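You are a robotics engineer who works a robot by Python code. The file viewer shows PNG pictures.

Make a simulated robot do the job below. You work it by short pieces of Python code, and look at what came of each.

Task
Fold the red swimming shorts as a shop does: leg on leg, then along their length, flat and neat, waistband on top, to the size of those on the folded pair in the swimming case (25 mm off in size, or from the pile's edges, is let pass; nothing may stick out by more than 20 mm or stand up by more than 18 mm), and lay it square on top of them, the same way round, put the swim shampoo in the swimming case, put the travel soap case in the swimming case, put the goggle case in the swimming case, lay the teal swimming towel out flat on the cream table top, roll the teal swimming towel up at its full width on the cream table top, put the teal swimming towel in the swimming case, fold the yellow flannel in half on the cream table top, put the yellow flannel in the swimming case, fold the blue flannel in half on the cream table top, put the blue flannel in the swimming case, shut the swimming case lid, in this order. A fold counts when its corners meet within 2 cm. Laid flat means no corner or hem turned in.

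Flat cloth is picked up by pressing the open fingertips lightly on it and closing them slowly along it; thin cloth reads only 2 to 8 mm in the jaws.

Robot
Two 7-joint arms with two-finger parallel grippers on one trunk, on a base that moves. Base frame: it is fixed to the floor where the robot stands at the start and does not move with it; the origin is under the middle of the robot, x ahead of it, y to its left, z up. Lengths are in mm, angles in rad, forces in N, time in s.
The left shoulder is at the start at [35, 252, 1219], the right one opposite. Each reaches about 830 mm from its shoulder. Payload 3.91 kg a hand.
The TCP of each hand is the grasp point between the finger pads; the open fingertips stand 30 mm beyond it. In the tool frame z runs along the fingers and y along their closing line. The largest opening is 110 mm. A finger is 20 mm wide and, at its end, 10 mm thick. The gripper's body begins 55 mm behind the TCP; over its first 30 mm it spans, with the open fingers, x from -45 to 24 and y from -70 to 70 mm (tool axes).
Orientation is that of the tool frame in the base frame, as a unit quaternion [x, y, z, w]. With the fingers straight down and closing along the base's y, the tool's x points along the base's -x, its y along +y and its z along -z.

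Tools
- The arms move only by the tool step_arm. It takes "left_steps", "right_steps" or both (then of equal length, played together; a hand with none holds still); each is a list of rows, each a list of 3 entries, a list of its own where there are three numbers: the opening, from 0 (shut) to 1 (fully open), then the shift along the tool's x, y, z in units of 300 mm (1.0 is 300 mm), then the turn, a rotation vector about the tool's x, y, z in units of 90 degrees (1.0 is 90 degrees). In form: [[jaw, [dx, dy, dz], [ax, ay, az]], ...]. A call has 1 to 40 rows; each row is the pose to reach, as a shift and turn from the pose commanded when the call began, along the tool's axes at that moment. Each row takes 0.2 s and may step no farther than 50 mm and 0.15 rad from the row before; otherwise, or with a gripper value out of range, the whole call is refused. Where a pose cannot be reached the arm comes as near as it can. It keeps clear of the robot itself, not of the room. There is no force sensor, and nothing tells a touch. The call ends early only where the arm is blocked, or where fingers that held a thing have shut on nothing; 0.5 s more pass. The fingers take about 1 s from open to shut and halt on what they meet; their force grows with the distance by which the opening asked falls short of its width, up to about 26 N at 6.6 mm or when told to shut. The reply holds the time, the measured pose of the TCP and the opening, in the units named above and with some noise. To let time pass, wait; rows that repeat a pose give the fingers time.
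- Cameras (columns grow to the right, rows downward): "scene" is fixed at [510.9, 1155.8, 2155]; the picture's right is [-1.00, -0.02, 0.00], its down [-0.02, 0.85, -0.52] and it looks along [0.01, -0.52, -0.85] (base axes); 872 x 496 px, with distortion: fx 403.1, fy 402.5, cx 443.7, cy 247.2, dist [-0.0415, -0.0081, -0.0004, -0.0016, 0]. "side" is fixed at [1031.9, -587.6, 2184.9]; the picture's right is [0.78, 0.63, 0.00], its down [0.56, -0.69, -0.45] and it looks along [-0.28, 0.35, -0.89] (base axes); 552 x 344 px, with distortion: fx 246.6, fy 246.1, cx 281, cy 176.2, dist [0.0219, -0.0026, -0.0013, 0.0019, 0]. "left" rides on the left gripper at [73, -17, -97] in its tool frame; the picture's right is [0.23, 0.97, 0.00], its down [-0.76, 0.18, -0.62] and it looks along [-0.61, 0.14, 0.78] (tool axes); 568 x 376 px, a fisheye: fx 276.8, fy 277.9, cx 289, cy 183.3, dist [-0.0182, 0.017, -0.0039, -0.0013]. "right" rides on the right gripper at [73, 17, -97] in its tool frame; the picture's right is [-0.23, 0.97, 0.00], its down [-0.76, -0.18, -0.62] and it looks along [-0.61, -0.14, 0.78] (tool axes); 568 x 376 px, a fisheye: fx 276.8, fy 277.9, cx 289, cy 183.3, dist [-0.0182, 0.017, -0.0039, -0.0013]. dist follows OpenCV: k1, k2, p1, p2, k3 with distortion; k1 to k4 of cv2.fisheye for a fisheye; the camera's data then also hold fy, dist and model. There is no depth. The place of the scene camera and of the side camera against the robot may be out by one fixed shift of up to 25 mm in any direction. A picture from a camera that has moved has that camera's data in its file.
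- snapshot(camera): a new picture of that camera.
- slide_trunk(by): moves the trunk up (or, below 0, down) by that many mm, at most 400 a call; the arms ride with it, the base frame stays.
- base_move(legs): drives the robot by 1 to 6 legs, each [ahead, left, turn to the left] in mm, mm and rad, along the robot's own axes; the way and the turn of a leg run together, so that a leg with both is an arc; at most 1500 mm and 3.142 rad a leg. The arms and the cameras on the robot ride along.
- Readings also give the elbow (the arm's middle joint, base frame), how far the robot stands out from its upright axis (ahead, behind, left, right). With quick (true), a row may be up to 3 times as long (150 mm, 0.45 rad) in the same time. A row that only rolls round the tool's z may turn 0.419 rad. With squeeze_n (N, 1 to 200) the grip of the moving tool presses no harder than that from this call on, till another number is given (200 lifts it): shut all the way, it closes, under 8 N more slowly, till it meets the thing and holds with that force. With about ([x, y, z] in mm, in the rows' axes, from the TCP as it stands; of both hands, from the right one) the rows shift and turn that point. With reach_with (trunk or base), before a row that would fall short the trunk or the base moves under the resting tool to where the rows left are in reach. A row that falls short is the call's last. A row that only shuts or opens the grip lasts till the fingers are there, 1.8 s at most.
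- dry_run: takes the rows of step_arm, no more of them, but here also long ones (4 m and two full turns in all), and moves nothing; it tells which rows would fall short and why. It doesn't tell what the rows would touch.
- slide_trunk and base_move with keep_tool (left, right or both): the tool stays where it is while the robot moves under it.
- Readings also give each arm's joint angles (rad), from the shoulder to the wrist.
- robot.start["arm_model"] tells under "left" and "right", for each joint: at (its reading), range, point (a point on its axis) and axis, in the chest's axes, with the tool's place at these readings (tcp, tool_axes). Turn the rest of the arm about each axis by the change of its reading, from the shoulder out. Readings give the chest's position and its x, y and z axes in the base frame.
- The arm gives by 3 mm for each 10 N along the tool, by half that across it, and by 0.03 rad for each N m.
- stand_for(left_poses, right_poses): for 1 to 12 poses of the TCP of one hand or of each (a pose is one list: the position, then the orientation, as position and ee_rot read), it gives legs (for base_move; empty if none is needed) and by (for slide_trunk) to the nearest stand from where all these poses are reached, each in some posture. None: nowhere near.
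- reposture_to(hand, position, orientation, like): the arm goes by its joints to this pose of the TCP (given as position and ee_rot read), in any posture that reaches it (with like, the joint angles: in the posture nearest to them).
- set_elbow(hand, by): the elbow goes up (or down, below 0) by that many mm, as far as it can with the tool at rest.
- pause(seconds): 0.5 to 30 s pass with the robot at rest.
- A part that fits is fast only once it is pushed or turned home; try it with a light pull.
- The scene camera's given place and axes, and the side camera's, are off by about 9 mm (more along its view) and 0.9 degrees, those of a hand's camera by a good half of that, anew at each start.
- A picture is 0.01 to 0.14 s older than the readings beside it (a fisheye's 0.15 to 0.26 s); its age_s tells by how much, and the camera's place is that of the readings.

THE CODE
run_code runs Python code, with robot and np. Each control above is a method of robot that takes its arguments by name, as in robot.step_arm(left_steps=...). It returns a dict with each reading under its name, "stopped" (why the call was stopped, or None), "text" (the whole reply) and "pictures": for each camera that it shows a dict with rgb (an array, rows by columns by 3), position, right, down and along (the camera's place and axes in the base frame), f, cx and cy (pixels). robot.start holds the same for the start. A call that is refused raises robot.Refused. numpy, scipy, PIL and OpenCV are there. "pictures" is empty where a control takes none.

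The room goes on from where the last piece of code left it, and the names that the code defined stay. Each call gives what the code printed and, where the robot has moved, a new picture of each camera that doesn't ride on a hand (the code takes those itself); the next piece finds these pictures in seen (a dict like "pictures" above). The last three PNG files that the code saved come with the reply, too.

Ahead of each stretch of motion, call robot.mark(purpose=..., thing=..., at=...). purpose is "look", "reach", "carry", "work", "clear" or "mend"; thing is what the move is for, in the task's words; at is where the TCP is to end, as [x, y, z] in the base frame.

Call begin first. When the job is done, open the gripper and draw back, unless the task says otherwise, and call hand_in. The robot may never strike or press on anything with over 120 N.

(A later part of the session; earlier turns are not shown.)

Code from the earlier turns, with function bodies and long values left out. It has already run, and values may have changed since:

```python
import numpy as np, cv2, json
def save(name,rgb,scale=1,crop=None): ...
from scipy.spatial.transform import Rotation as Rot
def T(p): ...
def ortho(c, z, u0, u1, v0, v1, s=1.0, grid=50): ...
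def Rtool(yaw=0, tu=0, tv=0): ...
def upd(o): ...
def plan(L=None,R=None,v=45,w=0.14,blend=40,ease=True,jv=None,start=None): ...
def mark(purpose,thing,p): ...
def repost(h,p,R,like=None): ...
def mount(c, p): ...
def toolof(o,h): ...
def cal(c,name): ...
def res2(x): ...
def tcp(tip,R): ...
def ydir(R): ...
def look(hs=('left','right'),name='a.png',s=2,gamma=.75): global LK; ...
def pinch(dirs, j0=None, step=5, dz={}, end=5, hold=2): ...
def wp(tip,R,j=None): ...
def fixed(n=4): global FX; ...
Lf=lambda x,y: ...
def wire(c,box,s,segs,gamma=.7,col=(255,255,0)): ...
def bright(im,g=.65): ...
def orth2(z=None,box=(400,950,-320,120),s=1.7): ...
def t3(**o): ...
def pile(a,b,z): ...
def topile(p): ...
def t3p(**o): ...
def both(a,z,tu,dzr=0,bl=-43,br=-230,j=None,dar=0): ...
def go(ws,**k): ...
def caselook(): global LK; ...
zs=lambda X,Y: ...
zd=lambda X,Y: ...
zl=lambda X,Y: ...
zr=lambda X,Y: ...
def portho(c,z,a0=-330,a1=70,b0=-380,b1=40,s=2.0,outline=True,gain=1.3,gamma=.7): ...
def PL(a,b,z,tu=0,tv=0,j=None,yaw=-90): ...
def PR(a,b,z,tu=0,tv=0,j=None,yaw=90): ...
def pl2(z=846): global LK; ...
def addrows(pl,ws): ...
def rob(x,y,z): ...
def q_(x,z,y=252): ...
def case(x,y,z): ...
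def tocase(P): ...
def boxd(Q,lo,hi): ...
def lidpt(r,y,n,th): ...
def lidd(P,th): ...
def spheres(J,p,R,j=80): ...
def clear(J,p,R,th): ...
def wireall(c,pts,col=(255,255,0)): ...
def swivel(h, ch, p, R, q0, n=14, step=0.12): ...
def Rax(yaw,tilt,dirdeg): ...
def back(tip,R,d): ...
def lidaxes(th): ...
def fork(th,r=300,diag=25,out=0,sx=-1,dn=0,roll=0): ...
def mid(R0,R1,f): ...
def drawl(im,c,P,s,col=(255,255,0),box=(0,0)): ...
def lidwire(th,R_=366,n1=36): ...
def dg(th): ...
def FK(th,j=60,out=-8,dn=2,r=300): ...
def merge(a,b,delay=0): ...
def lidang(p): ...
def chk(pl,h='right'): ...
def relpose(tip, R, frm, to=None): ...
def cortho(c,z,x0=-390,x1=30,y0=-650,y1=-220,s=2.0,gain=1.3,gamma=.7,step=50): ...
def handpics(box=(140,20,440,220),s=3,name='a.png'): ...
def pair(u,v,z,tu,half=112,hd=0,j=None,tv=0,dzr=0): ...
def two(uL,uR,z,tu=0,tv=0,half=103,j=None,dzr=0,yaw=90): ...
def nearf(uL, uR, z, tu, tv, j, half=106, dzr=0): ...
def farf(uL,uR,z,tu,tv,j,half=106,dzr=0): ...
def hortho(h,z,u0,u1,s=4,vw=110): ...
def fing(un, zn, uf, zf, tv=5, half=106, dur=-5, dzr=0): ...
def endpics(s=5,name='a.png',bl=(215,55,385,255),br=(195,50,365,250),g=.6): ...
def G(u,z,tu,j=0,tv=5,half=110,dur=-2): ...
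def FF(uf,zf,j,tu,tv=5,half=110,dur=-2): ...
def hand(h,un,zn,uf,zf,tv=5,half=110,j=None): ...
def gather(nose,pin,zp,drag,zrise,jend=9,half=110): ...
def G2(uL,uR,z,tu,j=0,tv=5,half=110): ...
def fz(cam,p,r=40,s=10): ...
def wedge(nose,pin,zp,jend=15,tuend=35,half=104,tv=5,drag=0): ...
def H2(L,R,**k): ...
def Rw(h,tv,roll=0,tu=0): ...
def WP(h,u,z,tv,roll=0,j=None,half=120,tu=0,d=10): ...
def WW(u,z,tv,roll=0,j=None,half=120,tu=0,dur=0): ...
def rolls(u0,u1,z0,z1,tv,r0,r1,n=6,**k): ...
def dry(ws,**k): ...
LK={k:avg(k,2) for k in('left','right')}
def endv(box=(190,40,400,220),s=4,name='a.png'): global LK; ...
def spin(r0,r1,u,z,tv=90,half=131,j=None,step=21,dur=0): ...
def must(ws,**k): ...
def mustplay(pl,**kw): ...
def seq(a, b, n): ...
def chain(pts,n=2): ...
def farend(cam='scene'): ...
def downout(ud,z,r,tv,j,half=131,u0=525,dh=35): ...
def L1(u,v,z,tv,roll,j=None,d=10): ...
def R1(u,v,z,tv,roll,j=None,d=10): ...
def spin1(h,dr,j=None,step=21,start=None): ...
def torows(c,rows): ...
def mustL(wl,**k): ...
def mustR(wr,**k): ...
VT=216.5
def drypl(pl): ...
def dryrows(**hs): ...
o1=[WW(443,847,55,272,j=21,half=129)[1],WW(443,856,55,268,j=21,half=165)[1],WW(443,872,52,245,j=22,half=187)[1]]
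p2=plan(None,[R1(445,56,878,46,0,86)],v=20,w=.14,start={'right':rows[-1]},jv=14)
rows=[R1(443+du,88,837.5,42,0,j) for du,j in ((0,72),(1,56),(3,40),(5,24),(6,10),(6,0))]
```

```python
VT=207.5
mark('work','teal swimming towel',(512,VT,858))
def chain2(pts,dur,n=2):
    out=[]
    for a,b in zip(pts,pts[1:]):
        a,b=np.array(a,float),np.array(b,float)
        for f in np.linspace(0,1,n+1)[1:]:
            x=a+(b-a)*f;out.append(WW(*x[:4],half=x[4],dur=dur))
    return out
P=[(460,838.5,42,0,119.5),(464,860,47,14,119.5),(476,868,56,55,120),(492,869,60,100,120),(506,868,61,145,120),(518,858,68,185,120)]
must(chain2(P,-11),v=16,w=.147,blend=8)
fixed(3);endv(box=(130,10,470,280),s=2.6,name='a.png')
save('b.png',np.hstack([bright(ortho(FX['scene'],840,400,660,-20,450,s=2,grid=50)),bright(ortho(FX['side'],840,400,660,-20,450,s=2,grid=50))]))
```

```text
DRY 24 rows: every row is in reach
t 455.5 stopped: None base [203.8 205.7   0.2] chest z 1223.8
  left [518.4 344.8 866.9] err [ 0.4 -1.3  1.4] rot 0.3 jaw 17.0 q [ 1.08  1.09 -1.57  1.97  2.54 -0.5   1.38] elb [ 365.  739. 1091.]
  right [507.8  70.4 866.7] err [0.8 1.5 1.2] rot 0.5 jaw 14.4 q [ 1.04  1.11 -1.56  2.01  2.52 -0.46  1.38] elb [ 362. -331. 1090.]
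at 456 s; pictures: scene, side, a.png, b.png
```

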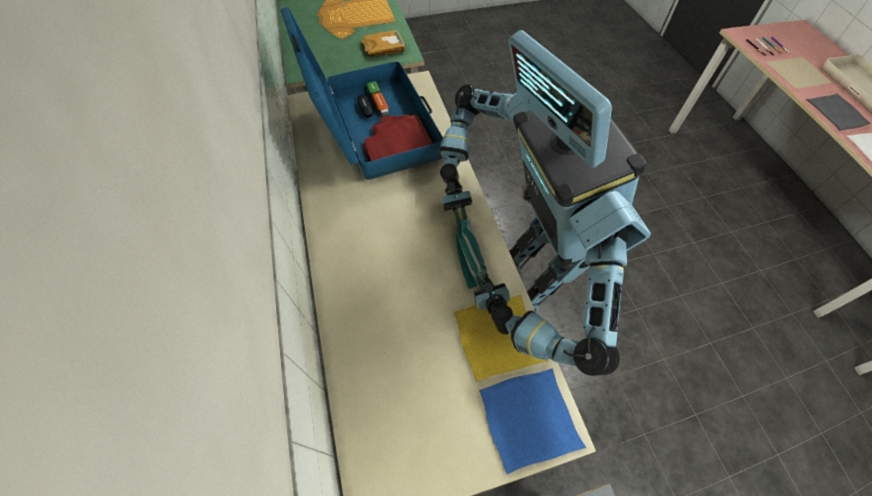

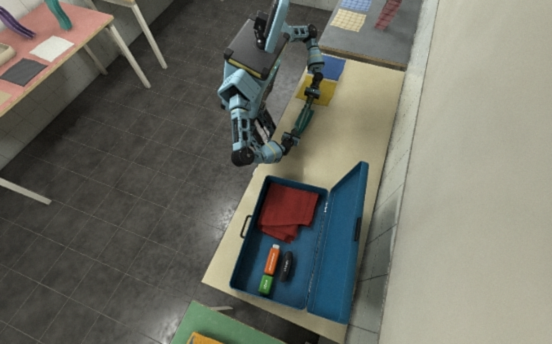

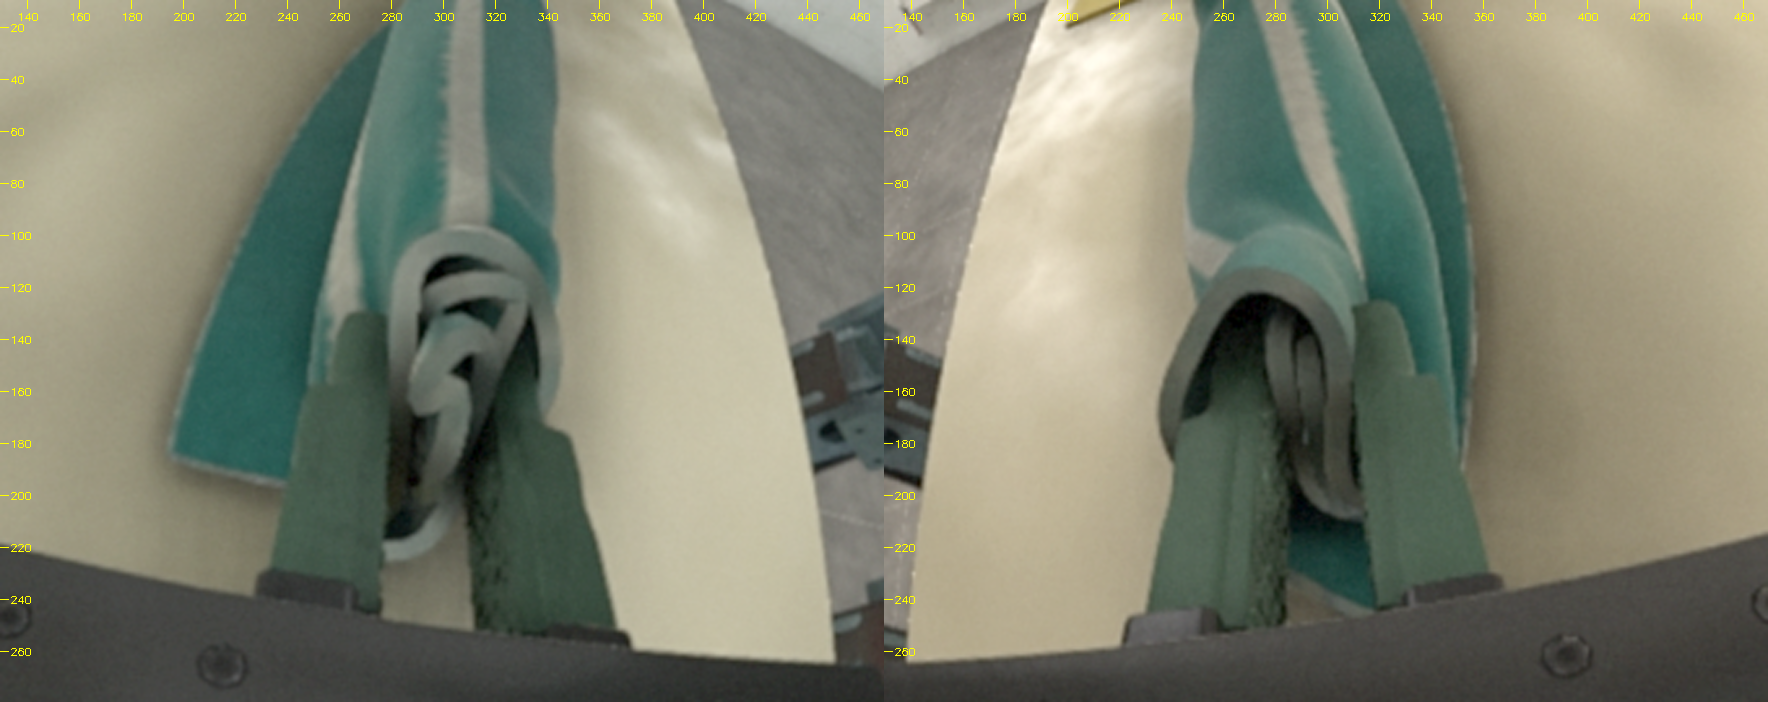

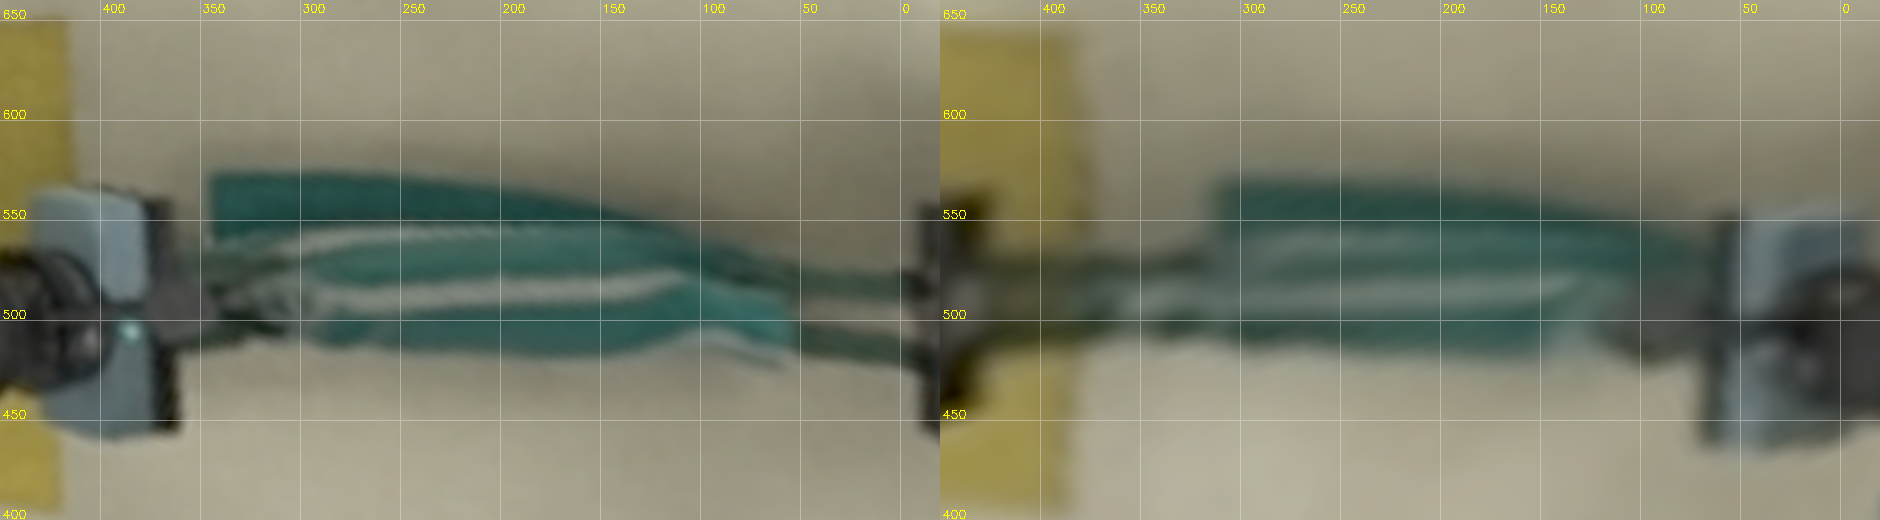

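```python
mark('work','teal swimming towel',(540,VT,848))
wl=[WP('left',*a,half=120) for a in [(523,862,63,200),(528,864,60,215),(534,861,57,233),(540,856,55,251),(545,849,55,272)]]
wr=[WP('right',*a,half=120) for a in [(511,862,63,198),(515,864,60,211),(519,861,57,226),(524,856,54,241),(528,848,53,258)]]
mustplay(plan(wl,wr,v=16,w=.147,blend=8))
fixed(3);endv(box=(130,10,470,280),s=2.6,name='a.png')
save('b.png',np.hstack([bright(ortho(FX['scene'],840,400,660,-20,450,s=2,grid=50)),bright(ortho(FX['side'],840,400,660,-20,450,s=2,grid=50))]))
```

```text
DRY 12 rows: every row is in reach
t 458.5 stopped: None base [203.8 205.7   0.2] chest z 1223.4
  left [545.  343.3 861.6] err [-0.  -0.6  1.1] rot 0.4 jaw 17.0 q [ 1.69  0.96 -2.2   2.    2.65 -0.28  2.98] elb [ 441.  716. 1163.]
  right [528.3  72.5 860.6] err [0.3 1.  0.6] rot 0.2 jaw 14.2 q [ 1.75  0.94 -2.3   2.07  2.58 -0.18  2.81] elb [ 451. -302. 1173.]
at 459 s; pictures: scene, side, a.png, b.png
```

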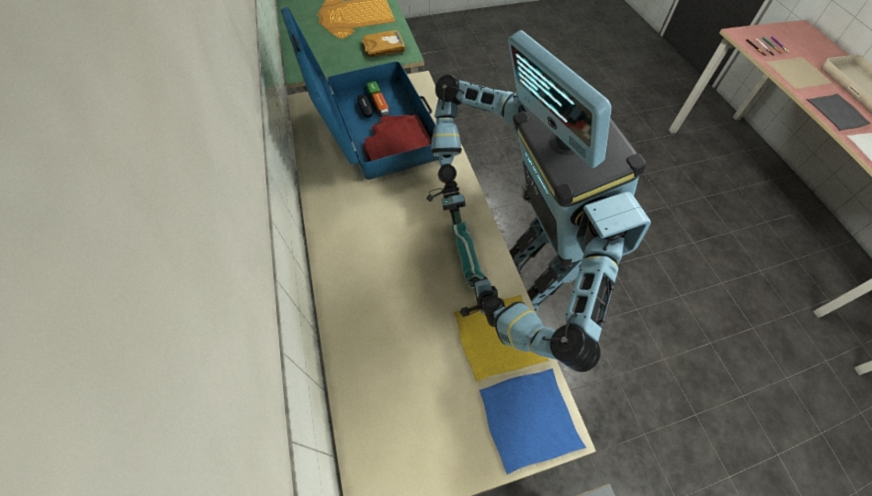

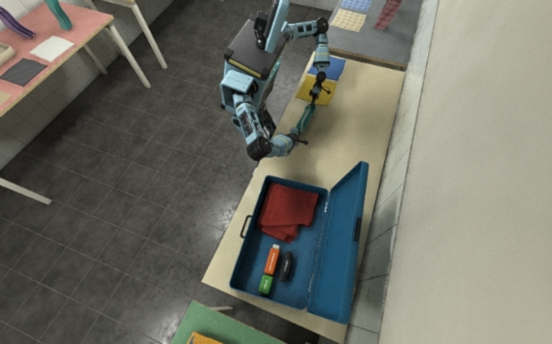

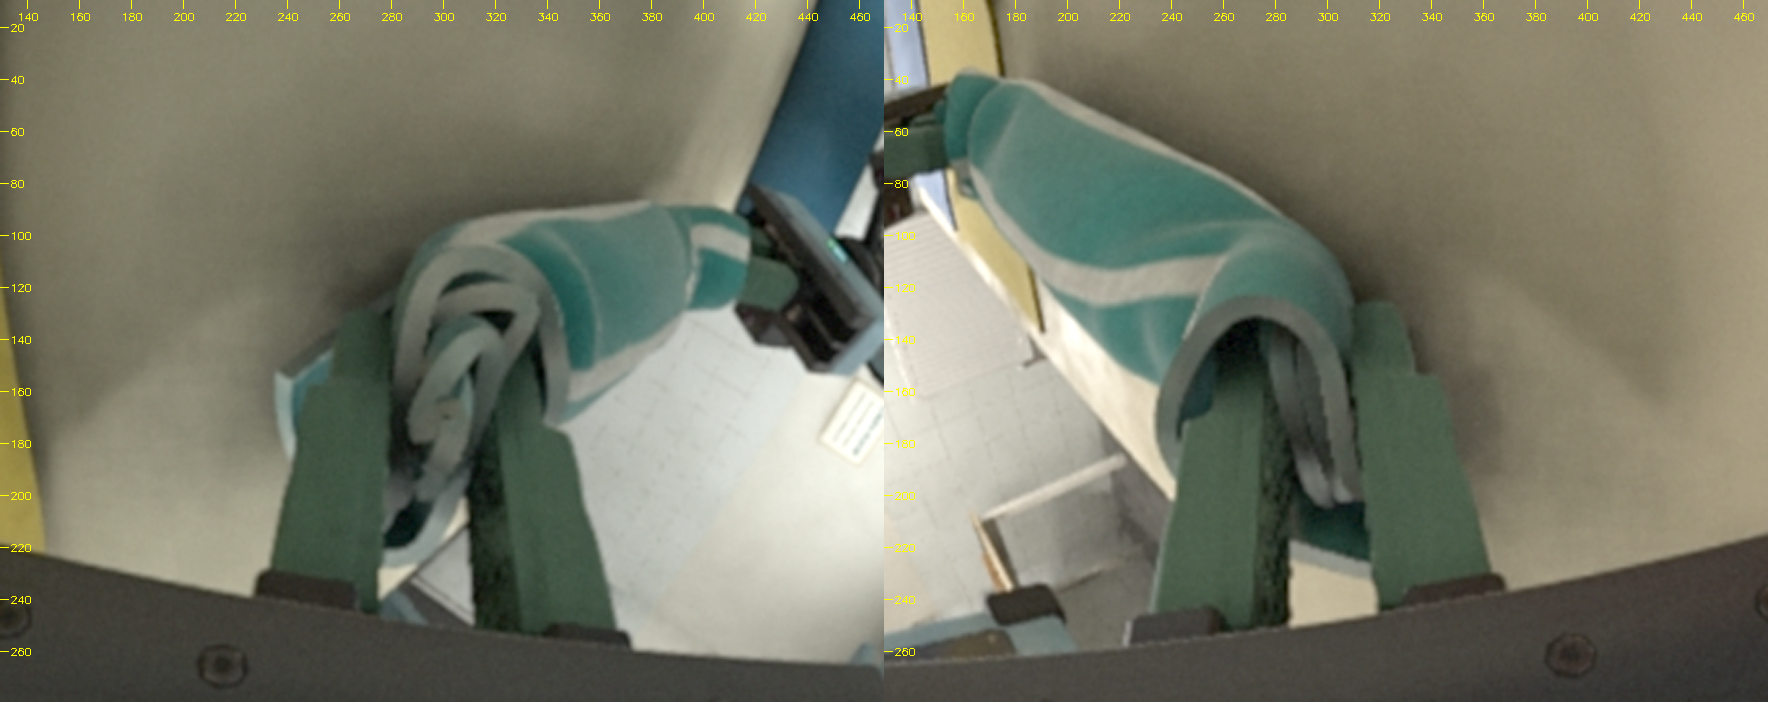

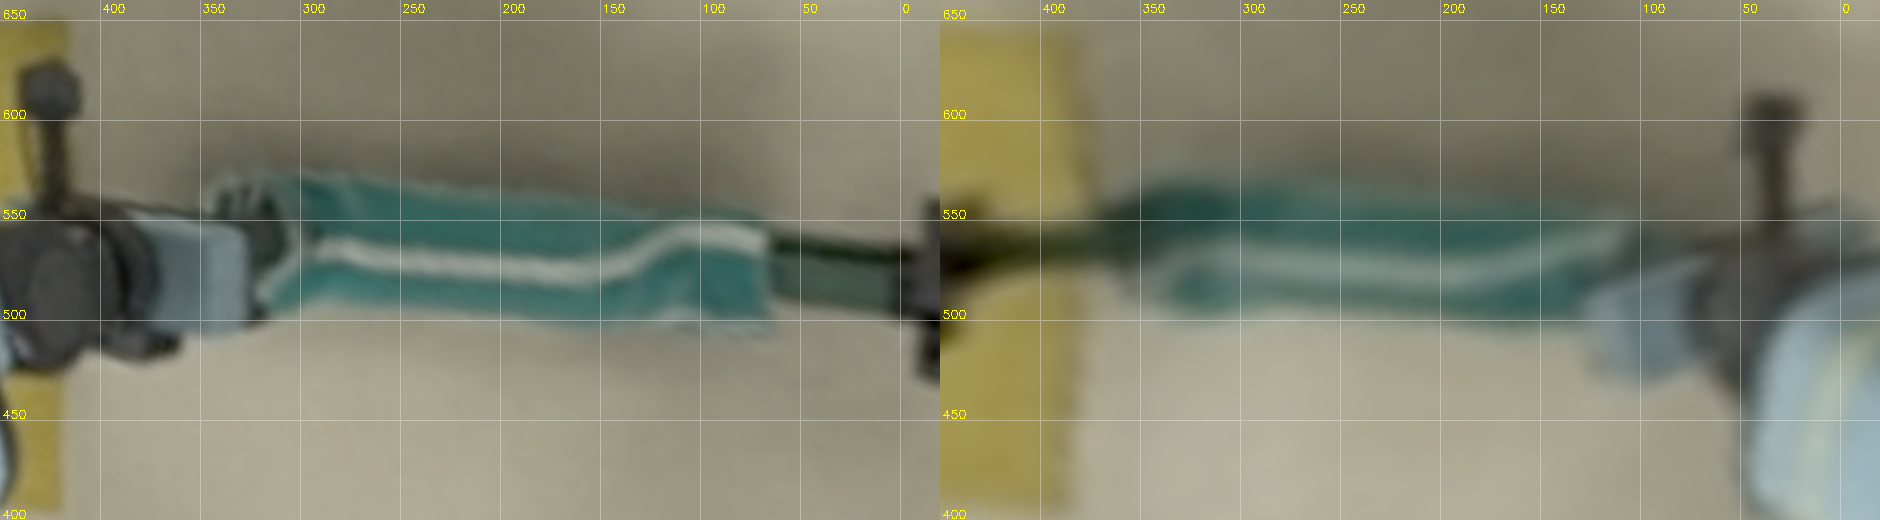

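```python
mark('clear','teal swimming towel',(545,VT+175,872))
wl=[WP('left',545,850,55,272,j=28,half=121),WP('left',545,857,55,268,j=28,half=155),WP('left',545,874,52,245,j=29,half=178)]
wr=[WP('right',528,848,53,258,j=26,half=121),WP('right',528,855,53,255,j=26,half=155),WP('right',528,872,51,235,j=27,half=178)]
mustplay(plan(wl,wr,v=[8,18,24],blend=10,jv=8))
fixed(4);endv(box=(130,10,470,280),s=2.6,name='a.png')
save('b.png',np.hstack([bright(ortho(FX['scene'],840,400,660,-20,450,s=2,grid=50)),bright(ortho(FX['side'],840,400,660,-20,450,s=2,grid=50))]))
```

```text
DRY 10 rows: every row is in reach
t 461.0 stopped: None base [203.8 205.6   0.2] chest z 1223.0
  left [544.7 400.6 886.7] err [-0.3 -0.7  0.4] rot 0.2 jaw 28.6 q [ 1.8   1.13 -2.22  2.05  2.44 -0.42  2.68] elb [ 397.  750. 1188.]
  right [528.1  14.5 885.4] err [0.1 0.5 0.8] rot 0.3 jaw 24.8 q [ 1.81  1.16 -2.26  2.12  2.32 -0.37  2.62] elb [ 396. -342. 1190.]
at 461 s; pictures: scene, side, a.png, b.png
```

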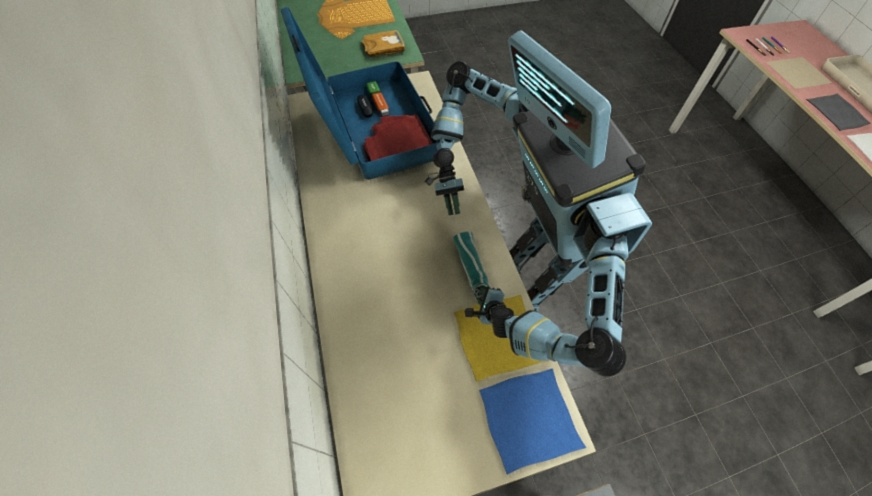

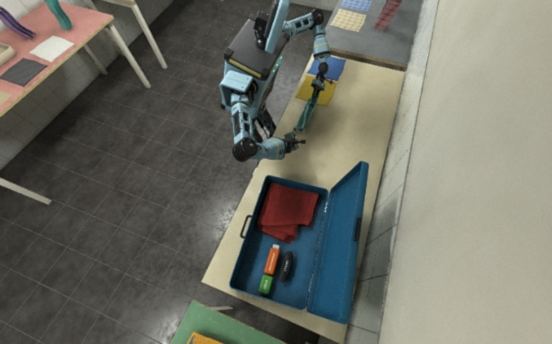

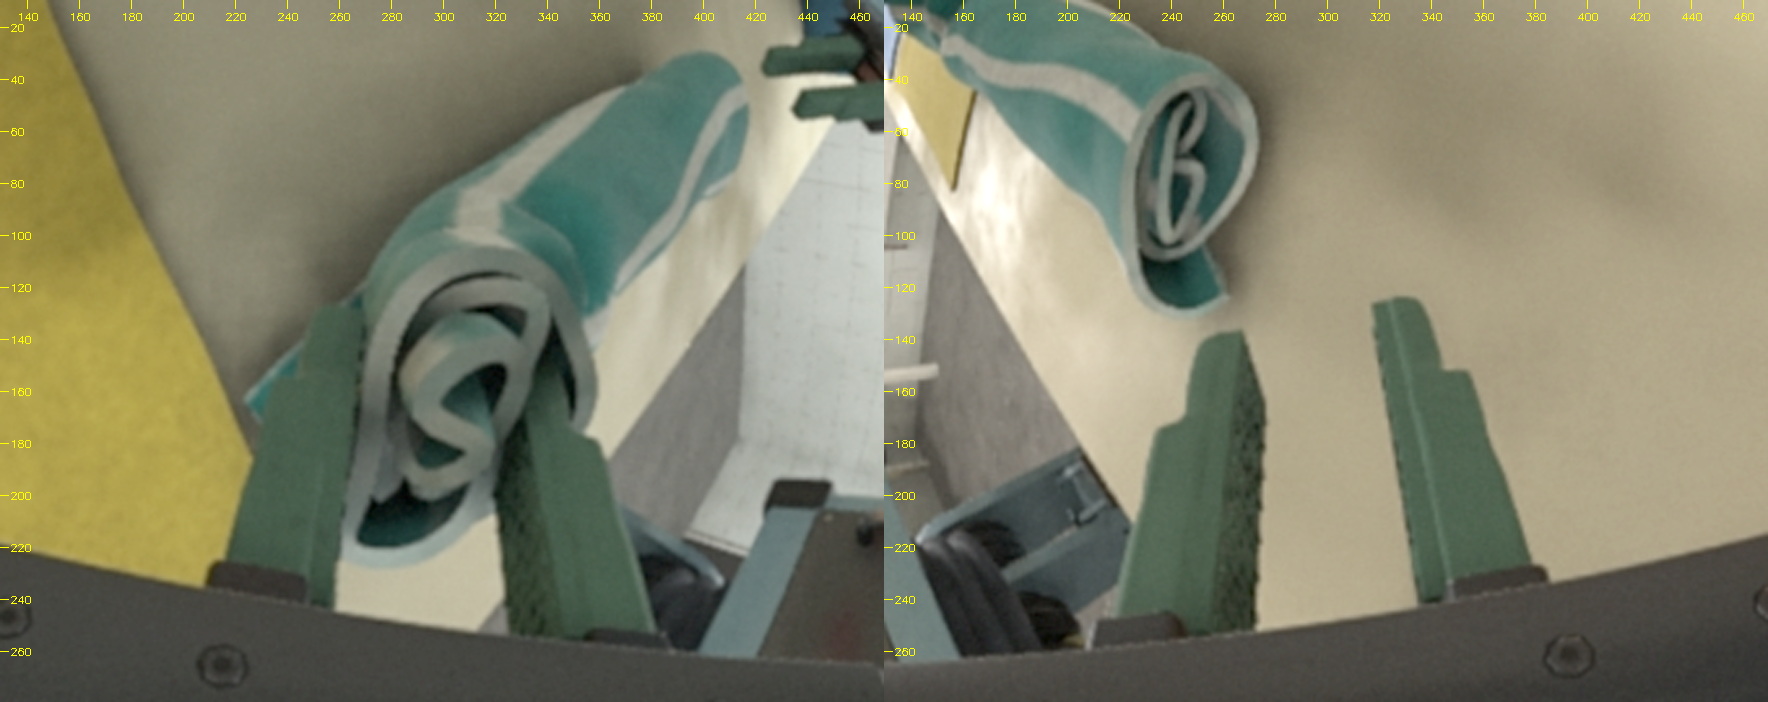

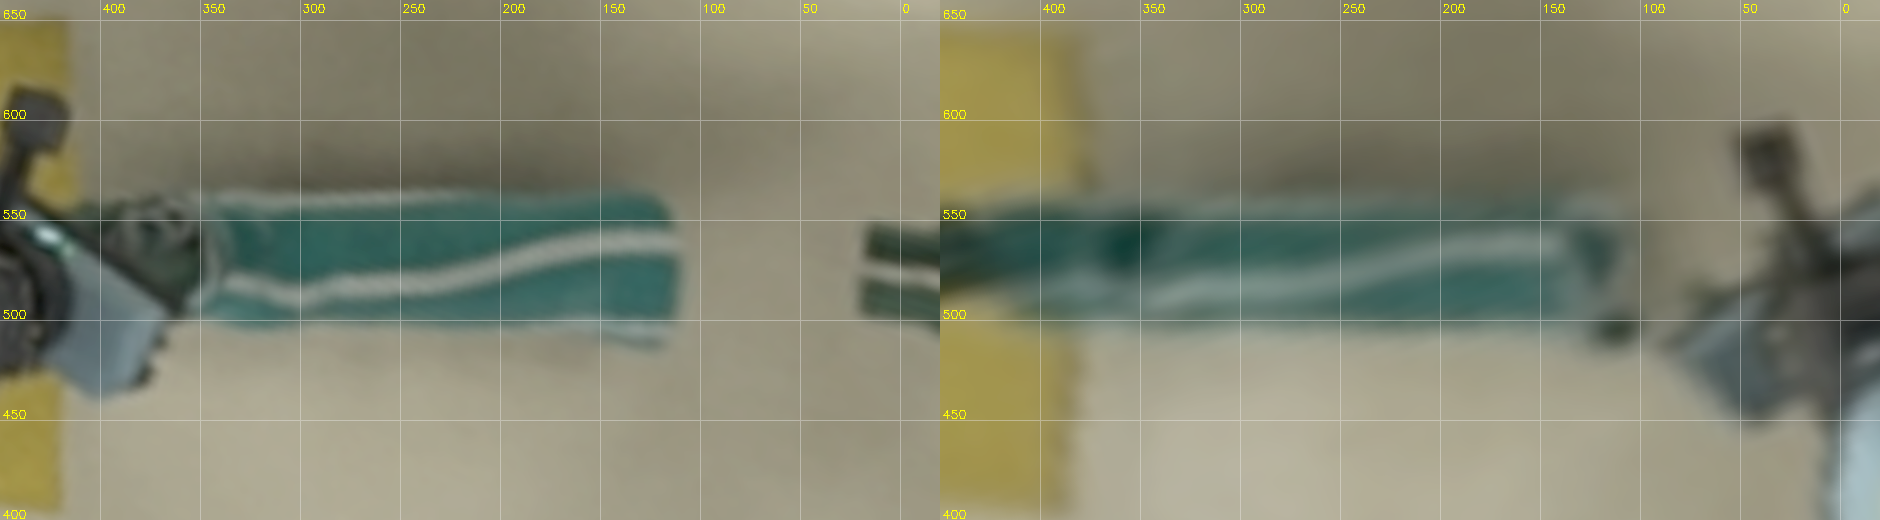

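```python
mark('reach','teal swimming towel',(529,192,852))
rows=spin1('right',50-235,None)
p2=plan(None,[R1(529,90,905,34,22,70),wp((529,170,895),Rtool(90,0,0)@Rot.from_euler('y',0).as_matrix(),92)],v=30,w=.145,start={'right':rows[-1]},jv=14,blend=30)
pl={'right':rows+p2['right']}
print(len(pl['right']),drypl(pl))
print(np.round(T(Rtool(90,0,0).T),2), np.allclose(Rw('right',0,0),Rtool(90,0,0)))
```

```text
20 every row is in reach
[[-0. -1.  0.]
 [-1.  0.  0.]
 [ 0.  0. -1.]] True
at 461 s; pictures: scene, side
```

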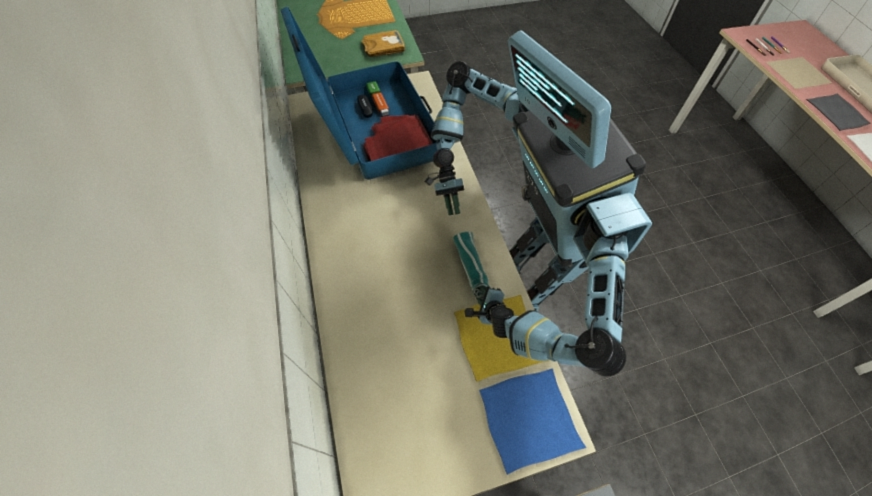

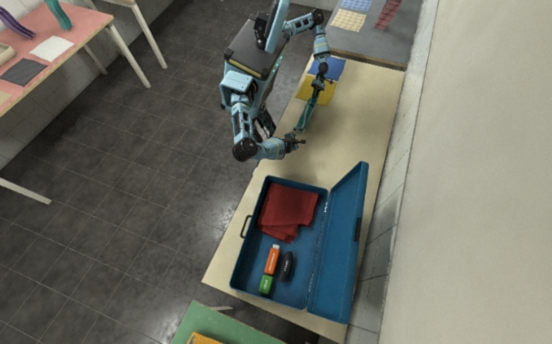

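```python
p2=plan(None,[R1(529,95,905,30,20,72),wp((529,185,885),Rtool(90,0,0),92)],v=30,w=.145,start={'right':rows[-1]},jv=14,blend=30)
mustplay({'right':rows+p2['right']})
endv(box=(100,0,480,280),s=2.3,name='a.png')
save('b.png',bright(ortho(LK['right'],838,450,620,80,320,s=4,grid=20)))
```

```text
DRY 20 rows: every row is in reach
t 465.7 stopped: None base [203.8 205.6   0.2] chest z 1224.2
  left [544.6 400.3 886.9] err [-0.4 -1.   0.6] rot 0.2 jaw 28.6 q [ 1.79  1.13 -2.22  2.04  2.44 -0.43  2.68] elb [ 397.  748. 1189.]
  right [528.7 185.4 915.1] err [-0.3  0.4  0.1] rot 0.3 jaw 90.5 q [ 1.74  0.29 -1.82  2.04  1.33 -1.37  0.21] elb [ 564. -114. 1172.]
at 466 s; pictures: scene, side, a.png, b.png
```

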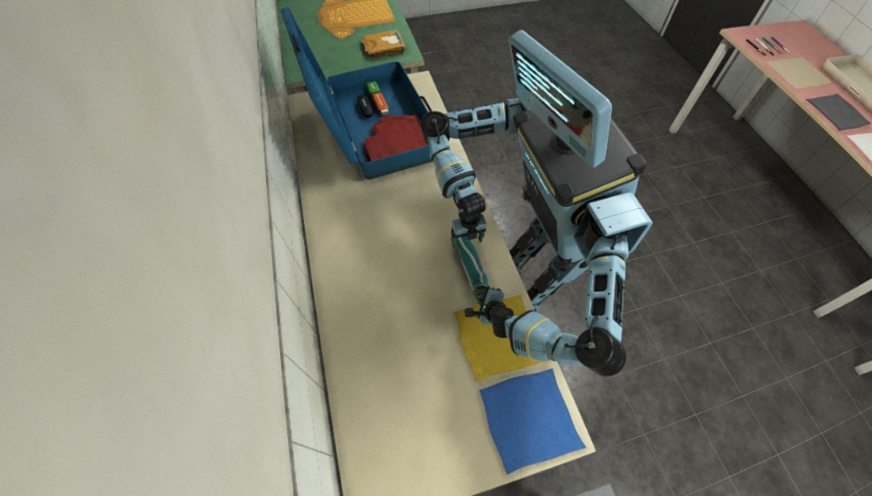

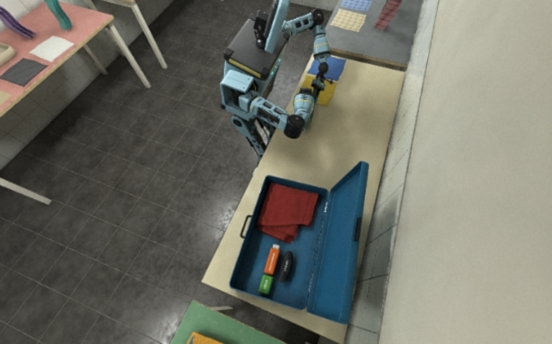

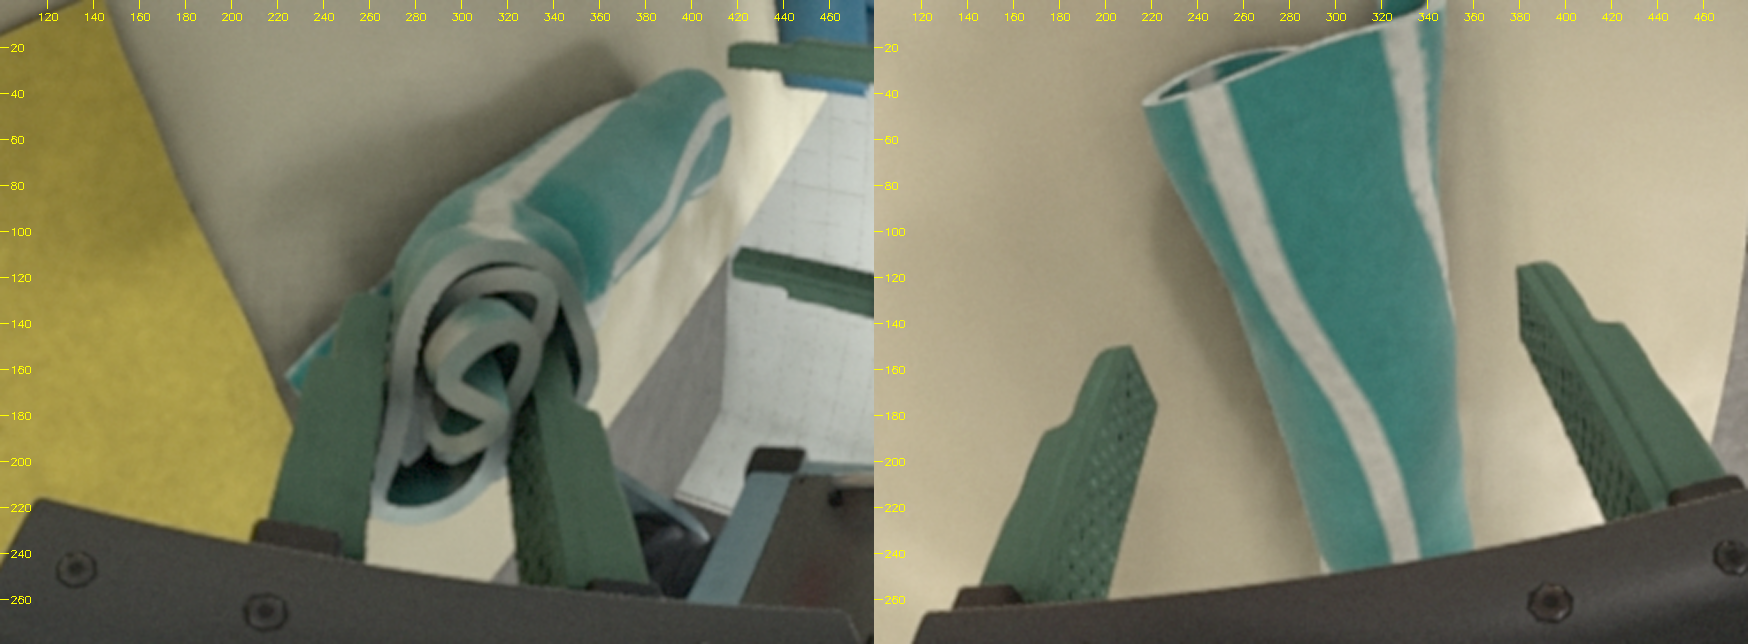

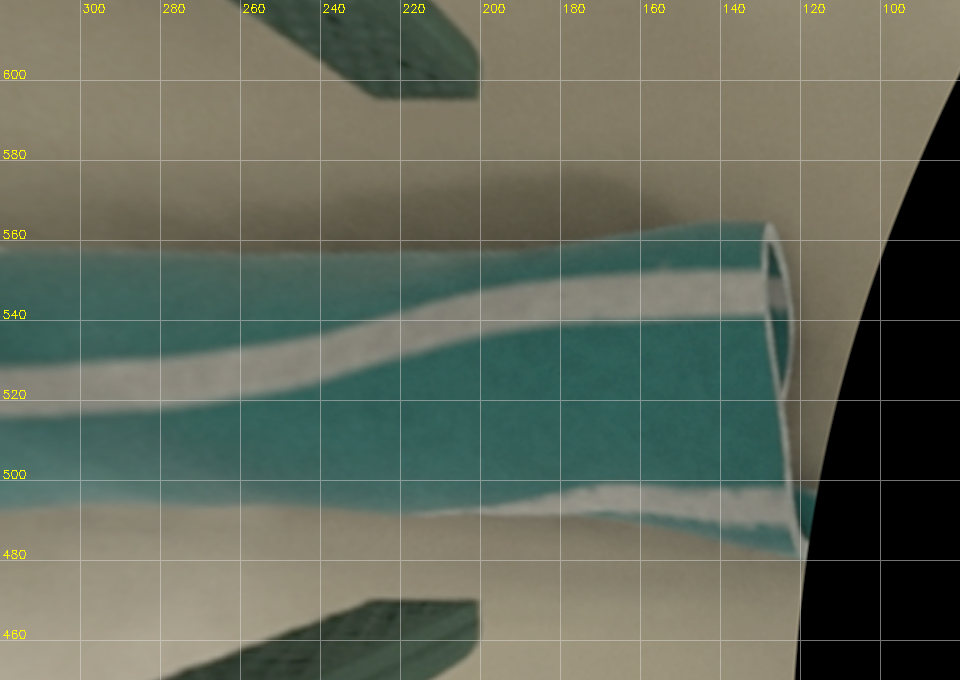

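```python
RR=Rtool(90,0,0)
mustR([wp((525,197,850),RR,90),wp((525,197,823),RR,86)],v=[24,16],blend=10)
mustplay({'right':[wp((525,197,823),RR,j) for j in (66,46,30)]})
mark('clear','teal swimming towel',(545,VT+205,878))
wl=[WP('left',541,868,52,245,j=37,half=176),WP('left',541,878,52,240,j=37,half=205)]
wr=[wp((525,195,824),RR,30),wp((525,167,824),RR,30)]
mustplay(plan(wl,wr,v=[7,12],blend=6,jv=8))
fixed(4);endv(box=(100,0,480,280),s=2.3,name='a.png')
save('b.png',np.hstack([bright(ortho(FX['scene'],840,400,660,-20,450,s=2,grid=50)),bright(ortho(FX['side'],840,400,660,-20,450,s=2,grid=50))]))
```

```text
DRY 5 rows: every row is in reach
t 467.1 stopped: None base [203.8 205.6   0.2] chest z 1223.6
  left [545.1 401.3 886.9] err [0.1 0.  0.6] rot 0.3 jaw 28.6 q [ 1.79  1.13 -2.22  2.04  2.44 -0.43  2.68] elb [ 397.  749. 1188.]
  right [524.8 197.7 853.2] err [-0.2  0.7  0.2] rot 0.3 jaw 86.5 q [ 1.64  0.23 -1.91  1.93  1.22 -1.29  0.22] elb [ 560.  -95. 1136.]
DRY 3 rows: every row is in reach
t 474.1 stopped: None base [203.8 205.7   0.2] chest z 1223.6
  left [545.  401.2 886.8] err [ 0.  -0.1  0.5] rot 0.3 jaw 28.6 q [ 1.79  1.13 -2.22  2.04  2.44 -0.43  2.68] elb [ 397.  749. 1188.]
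  right [525.1 197.6 853.5] err [0.1 0.6 0.5] rot 0.3 jaw 31.3 q [ 1.64  0.24 -1.9   1.93  1.22 -1.29  0.21] elb [ 560.  -95. 1136.]
DRY 5 rows: every row is in reach
t 475.5 stopped: None base [203.8 205.6   0.2] chest z 1223.0
  left [541.1 427.1 891. ] err [ 0.1 -1.1  0.7] rot 0.1 jaw 36.6 q [ 1.74  1.23 -2.13  2.04  2.39 -0.53  2.6 ] elb [ 368.  763. 1184.]
  right [524.8 168.  854.5] err [-0.2  1.   0.5] rot 0.4 jaw 31.1 q [ 1.66  0.33 -1.92  2.    1.2  -1.29  0.2 ] elb [ 556. -125. 1139.]
at 475 s; pictures: scene, side, a.png, b.png
```

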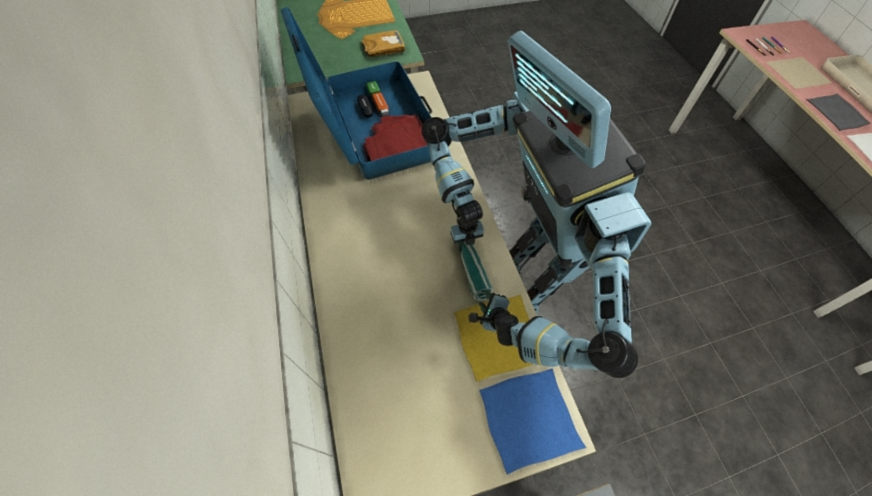

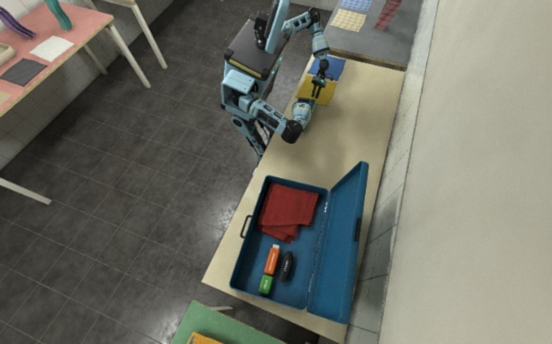

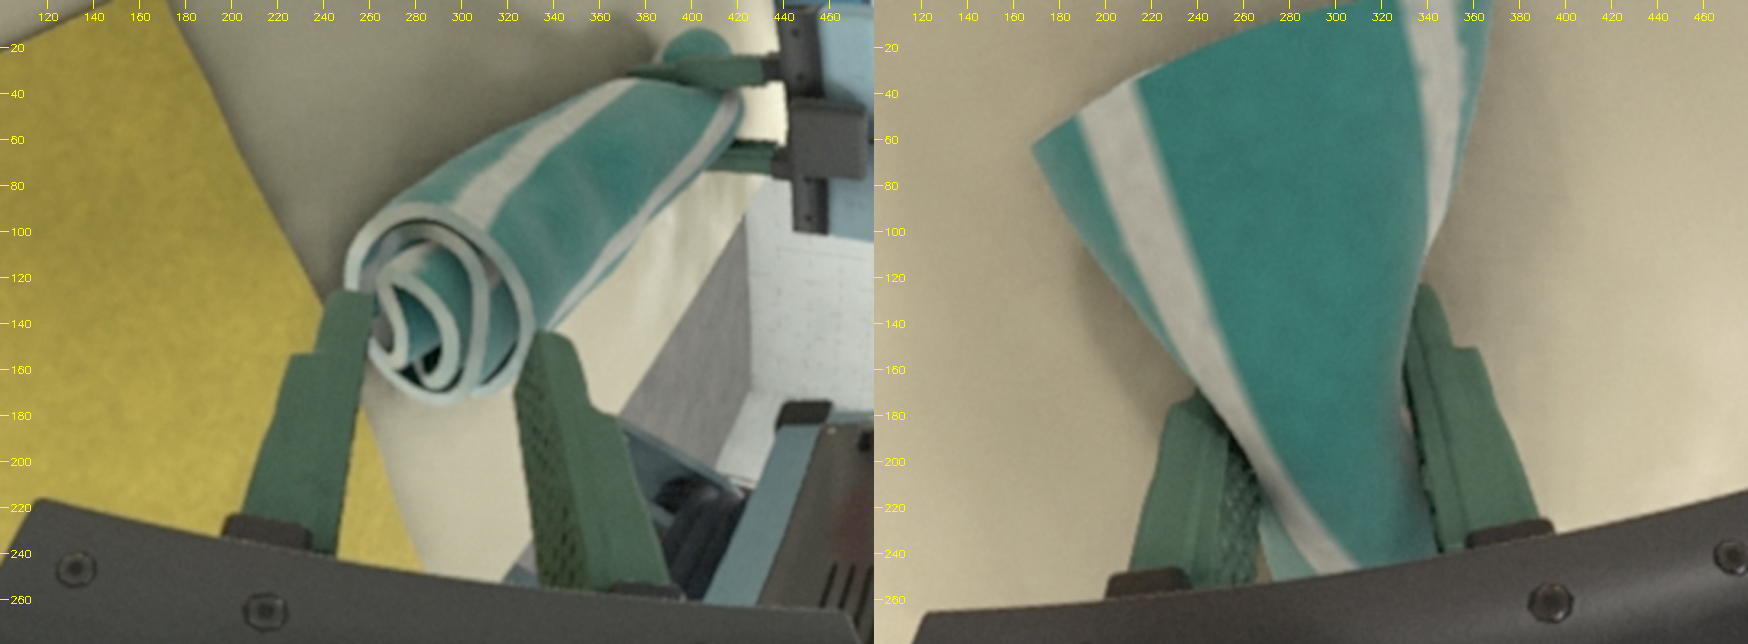

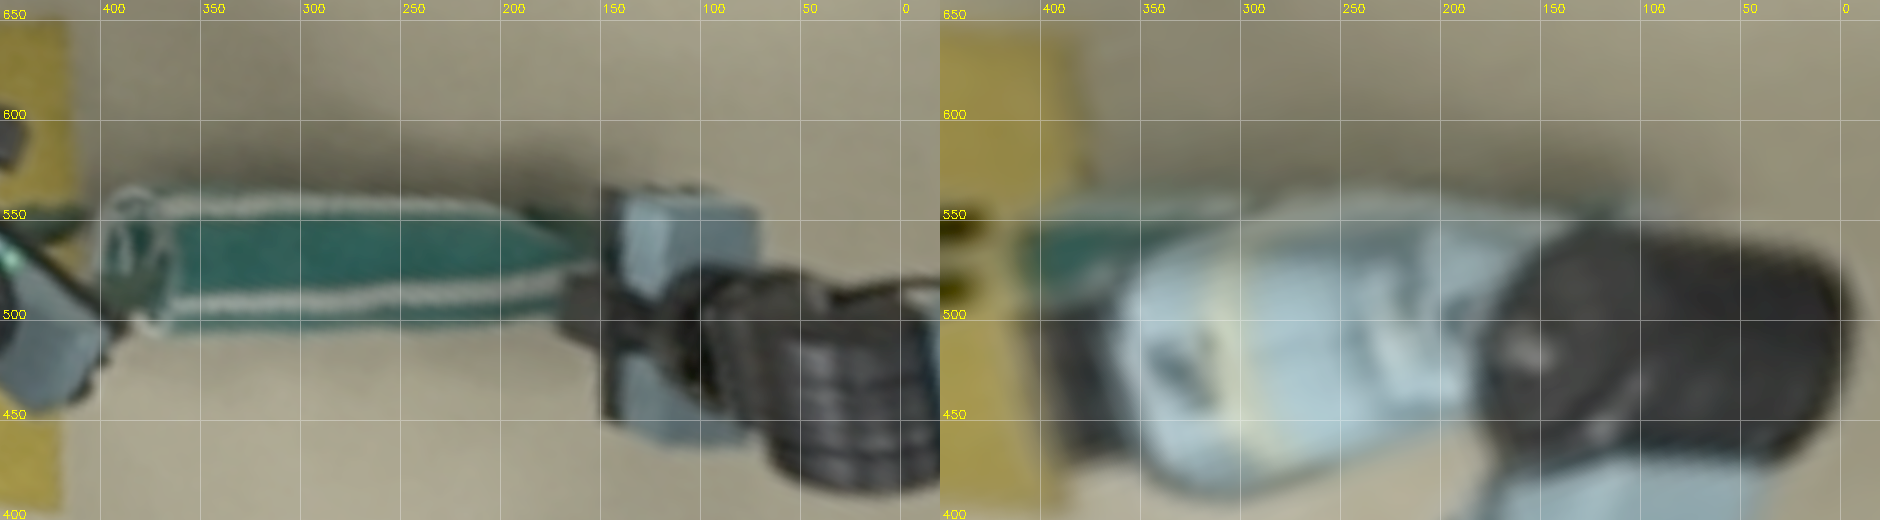

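```python
mark('clear','teal swimming towel',(528,315,918))
rows=spin1('left',50-240,None)
RL=Rw('left',12,0)
p2=plan([L1(531,375,905,32,20,72),wp((529,320,888),RL,90)],None,v=30,w=.145,start={'left':rows[-1]},jv=14,blend=30)
pL=rows+p2['left']
pR=plan(None,[wp((525,167,825),RR,88),wp((525,167,888),RR,90)],v=[10,20],jv=14,blend=5)['right']
pR=pR+[pR[-1]]*(len(pL)-len(pR))
print(len(pL),len(pR))
mustplay({'left':pL,'right':pR})
fixed(4);endv(box=(60,0,520,280),s=2,name='a.png')
save('b.png',np.vstack([bright(ortho(LK[h],838,450,610,60,420,s=3.5,grid=20)) for h in LK]))
save('c.png',np.hstack([bright(ortho(FX['scene'],840,400,660,-20,450,s=2,grid=50)),bright(ortho(FX['side'],840,400,660,-20,450,s=2,grid=50))]))
```

```text
20 20
DRY 20 rows: every row is in reach
t 480.2 stopped: None base [203.8 205.7   0.2] chest z 1224.0
  left [529.1 326.1 918.1] err [ 0.1 -0.1  0.8] rot 0.3 jaw 90.9 q [ 1.64  0.76 -1.73  2.27  1.24 -1.23 -0.04] elb [ 489.  666. 1155.]
  right [525.  167.4 918. ] err [-0.   0.4  0. ] rot 0.4 jaw 88.2 q [ 1.77  0.35 -1.84  2.09  1.34 -1.35  0.21] elb [ 561. -131. 1180.]
at 480 s; pictures: scene, side, a.png, b.png, c.png
```

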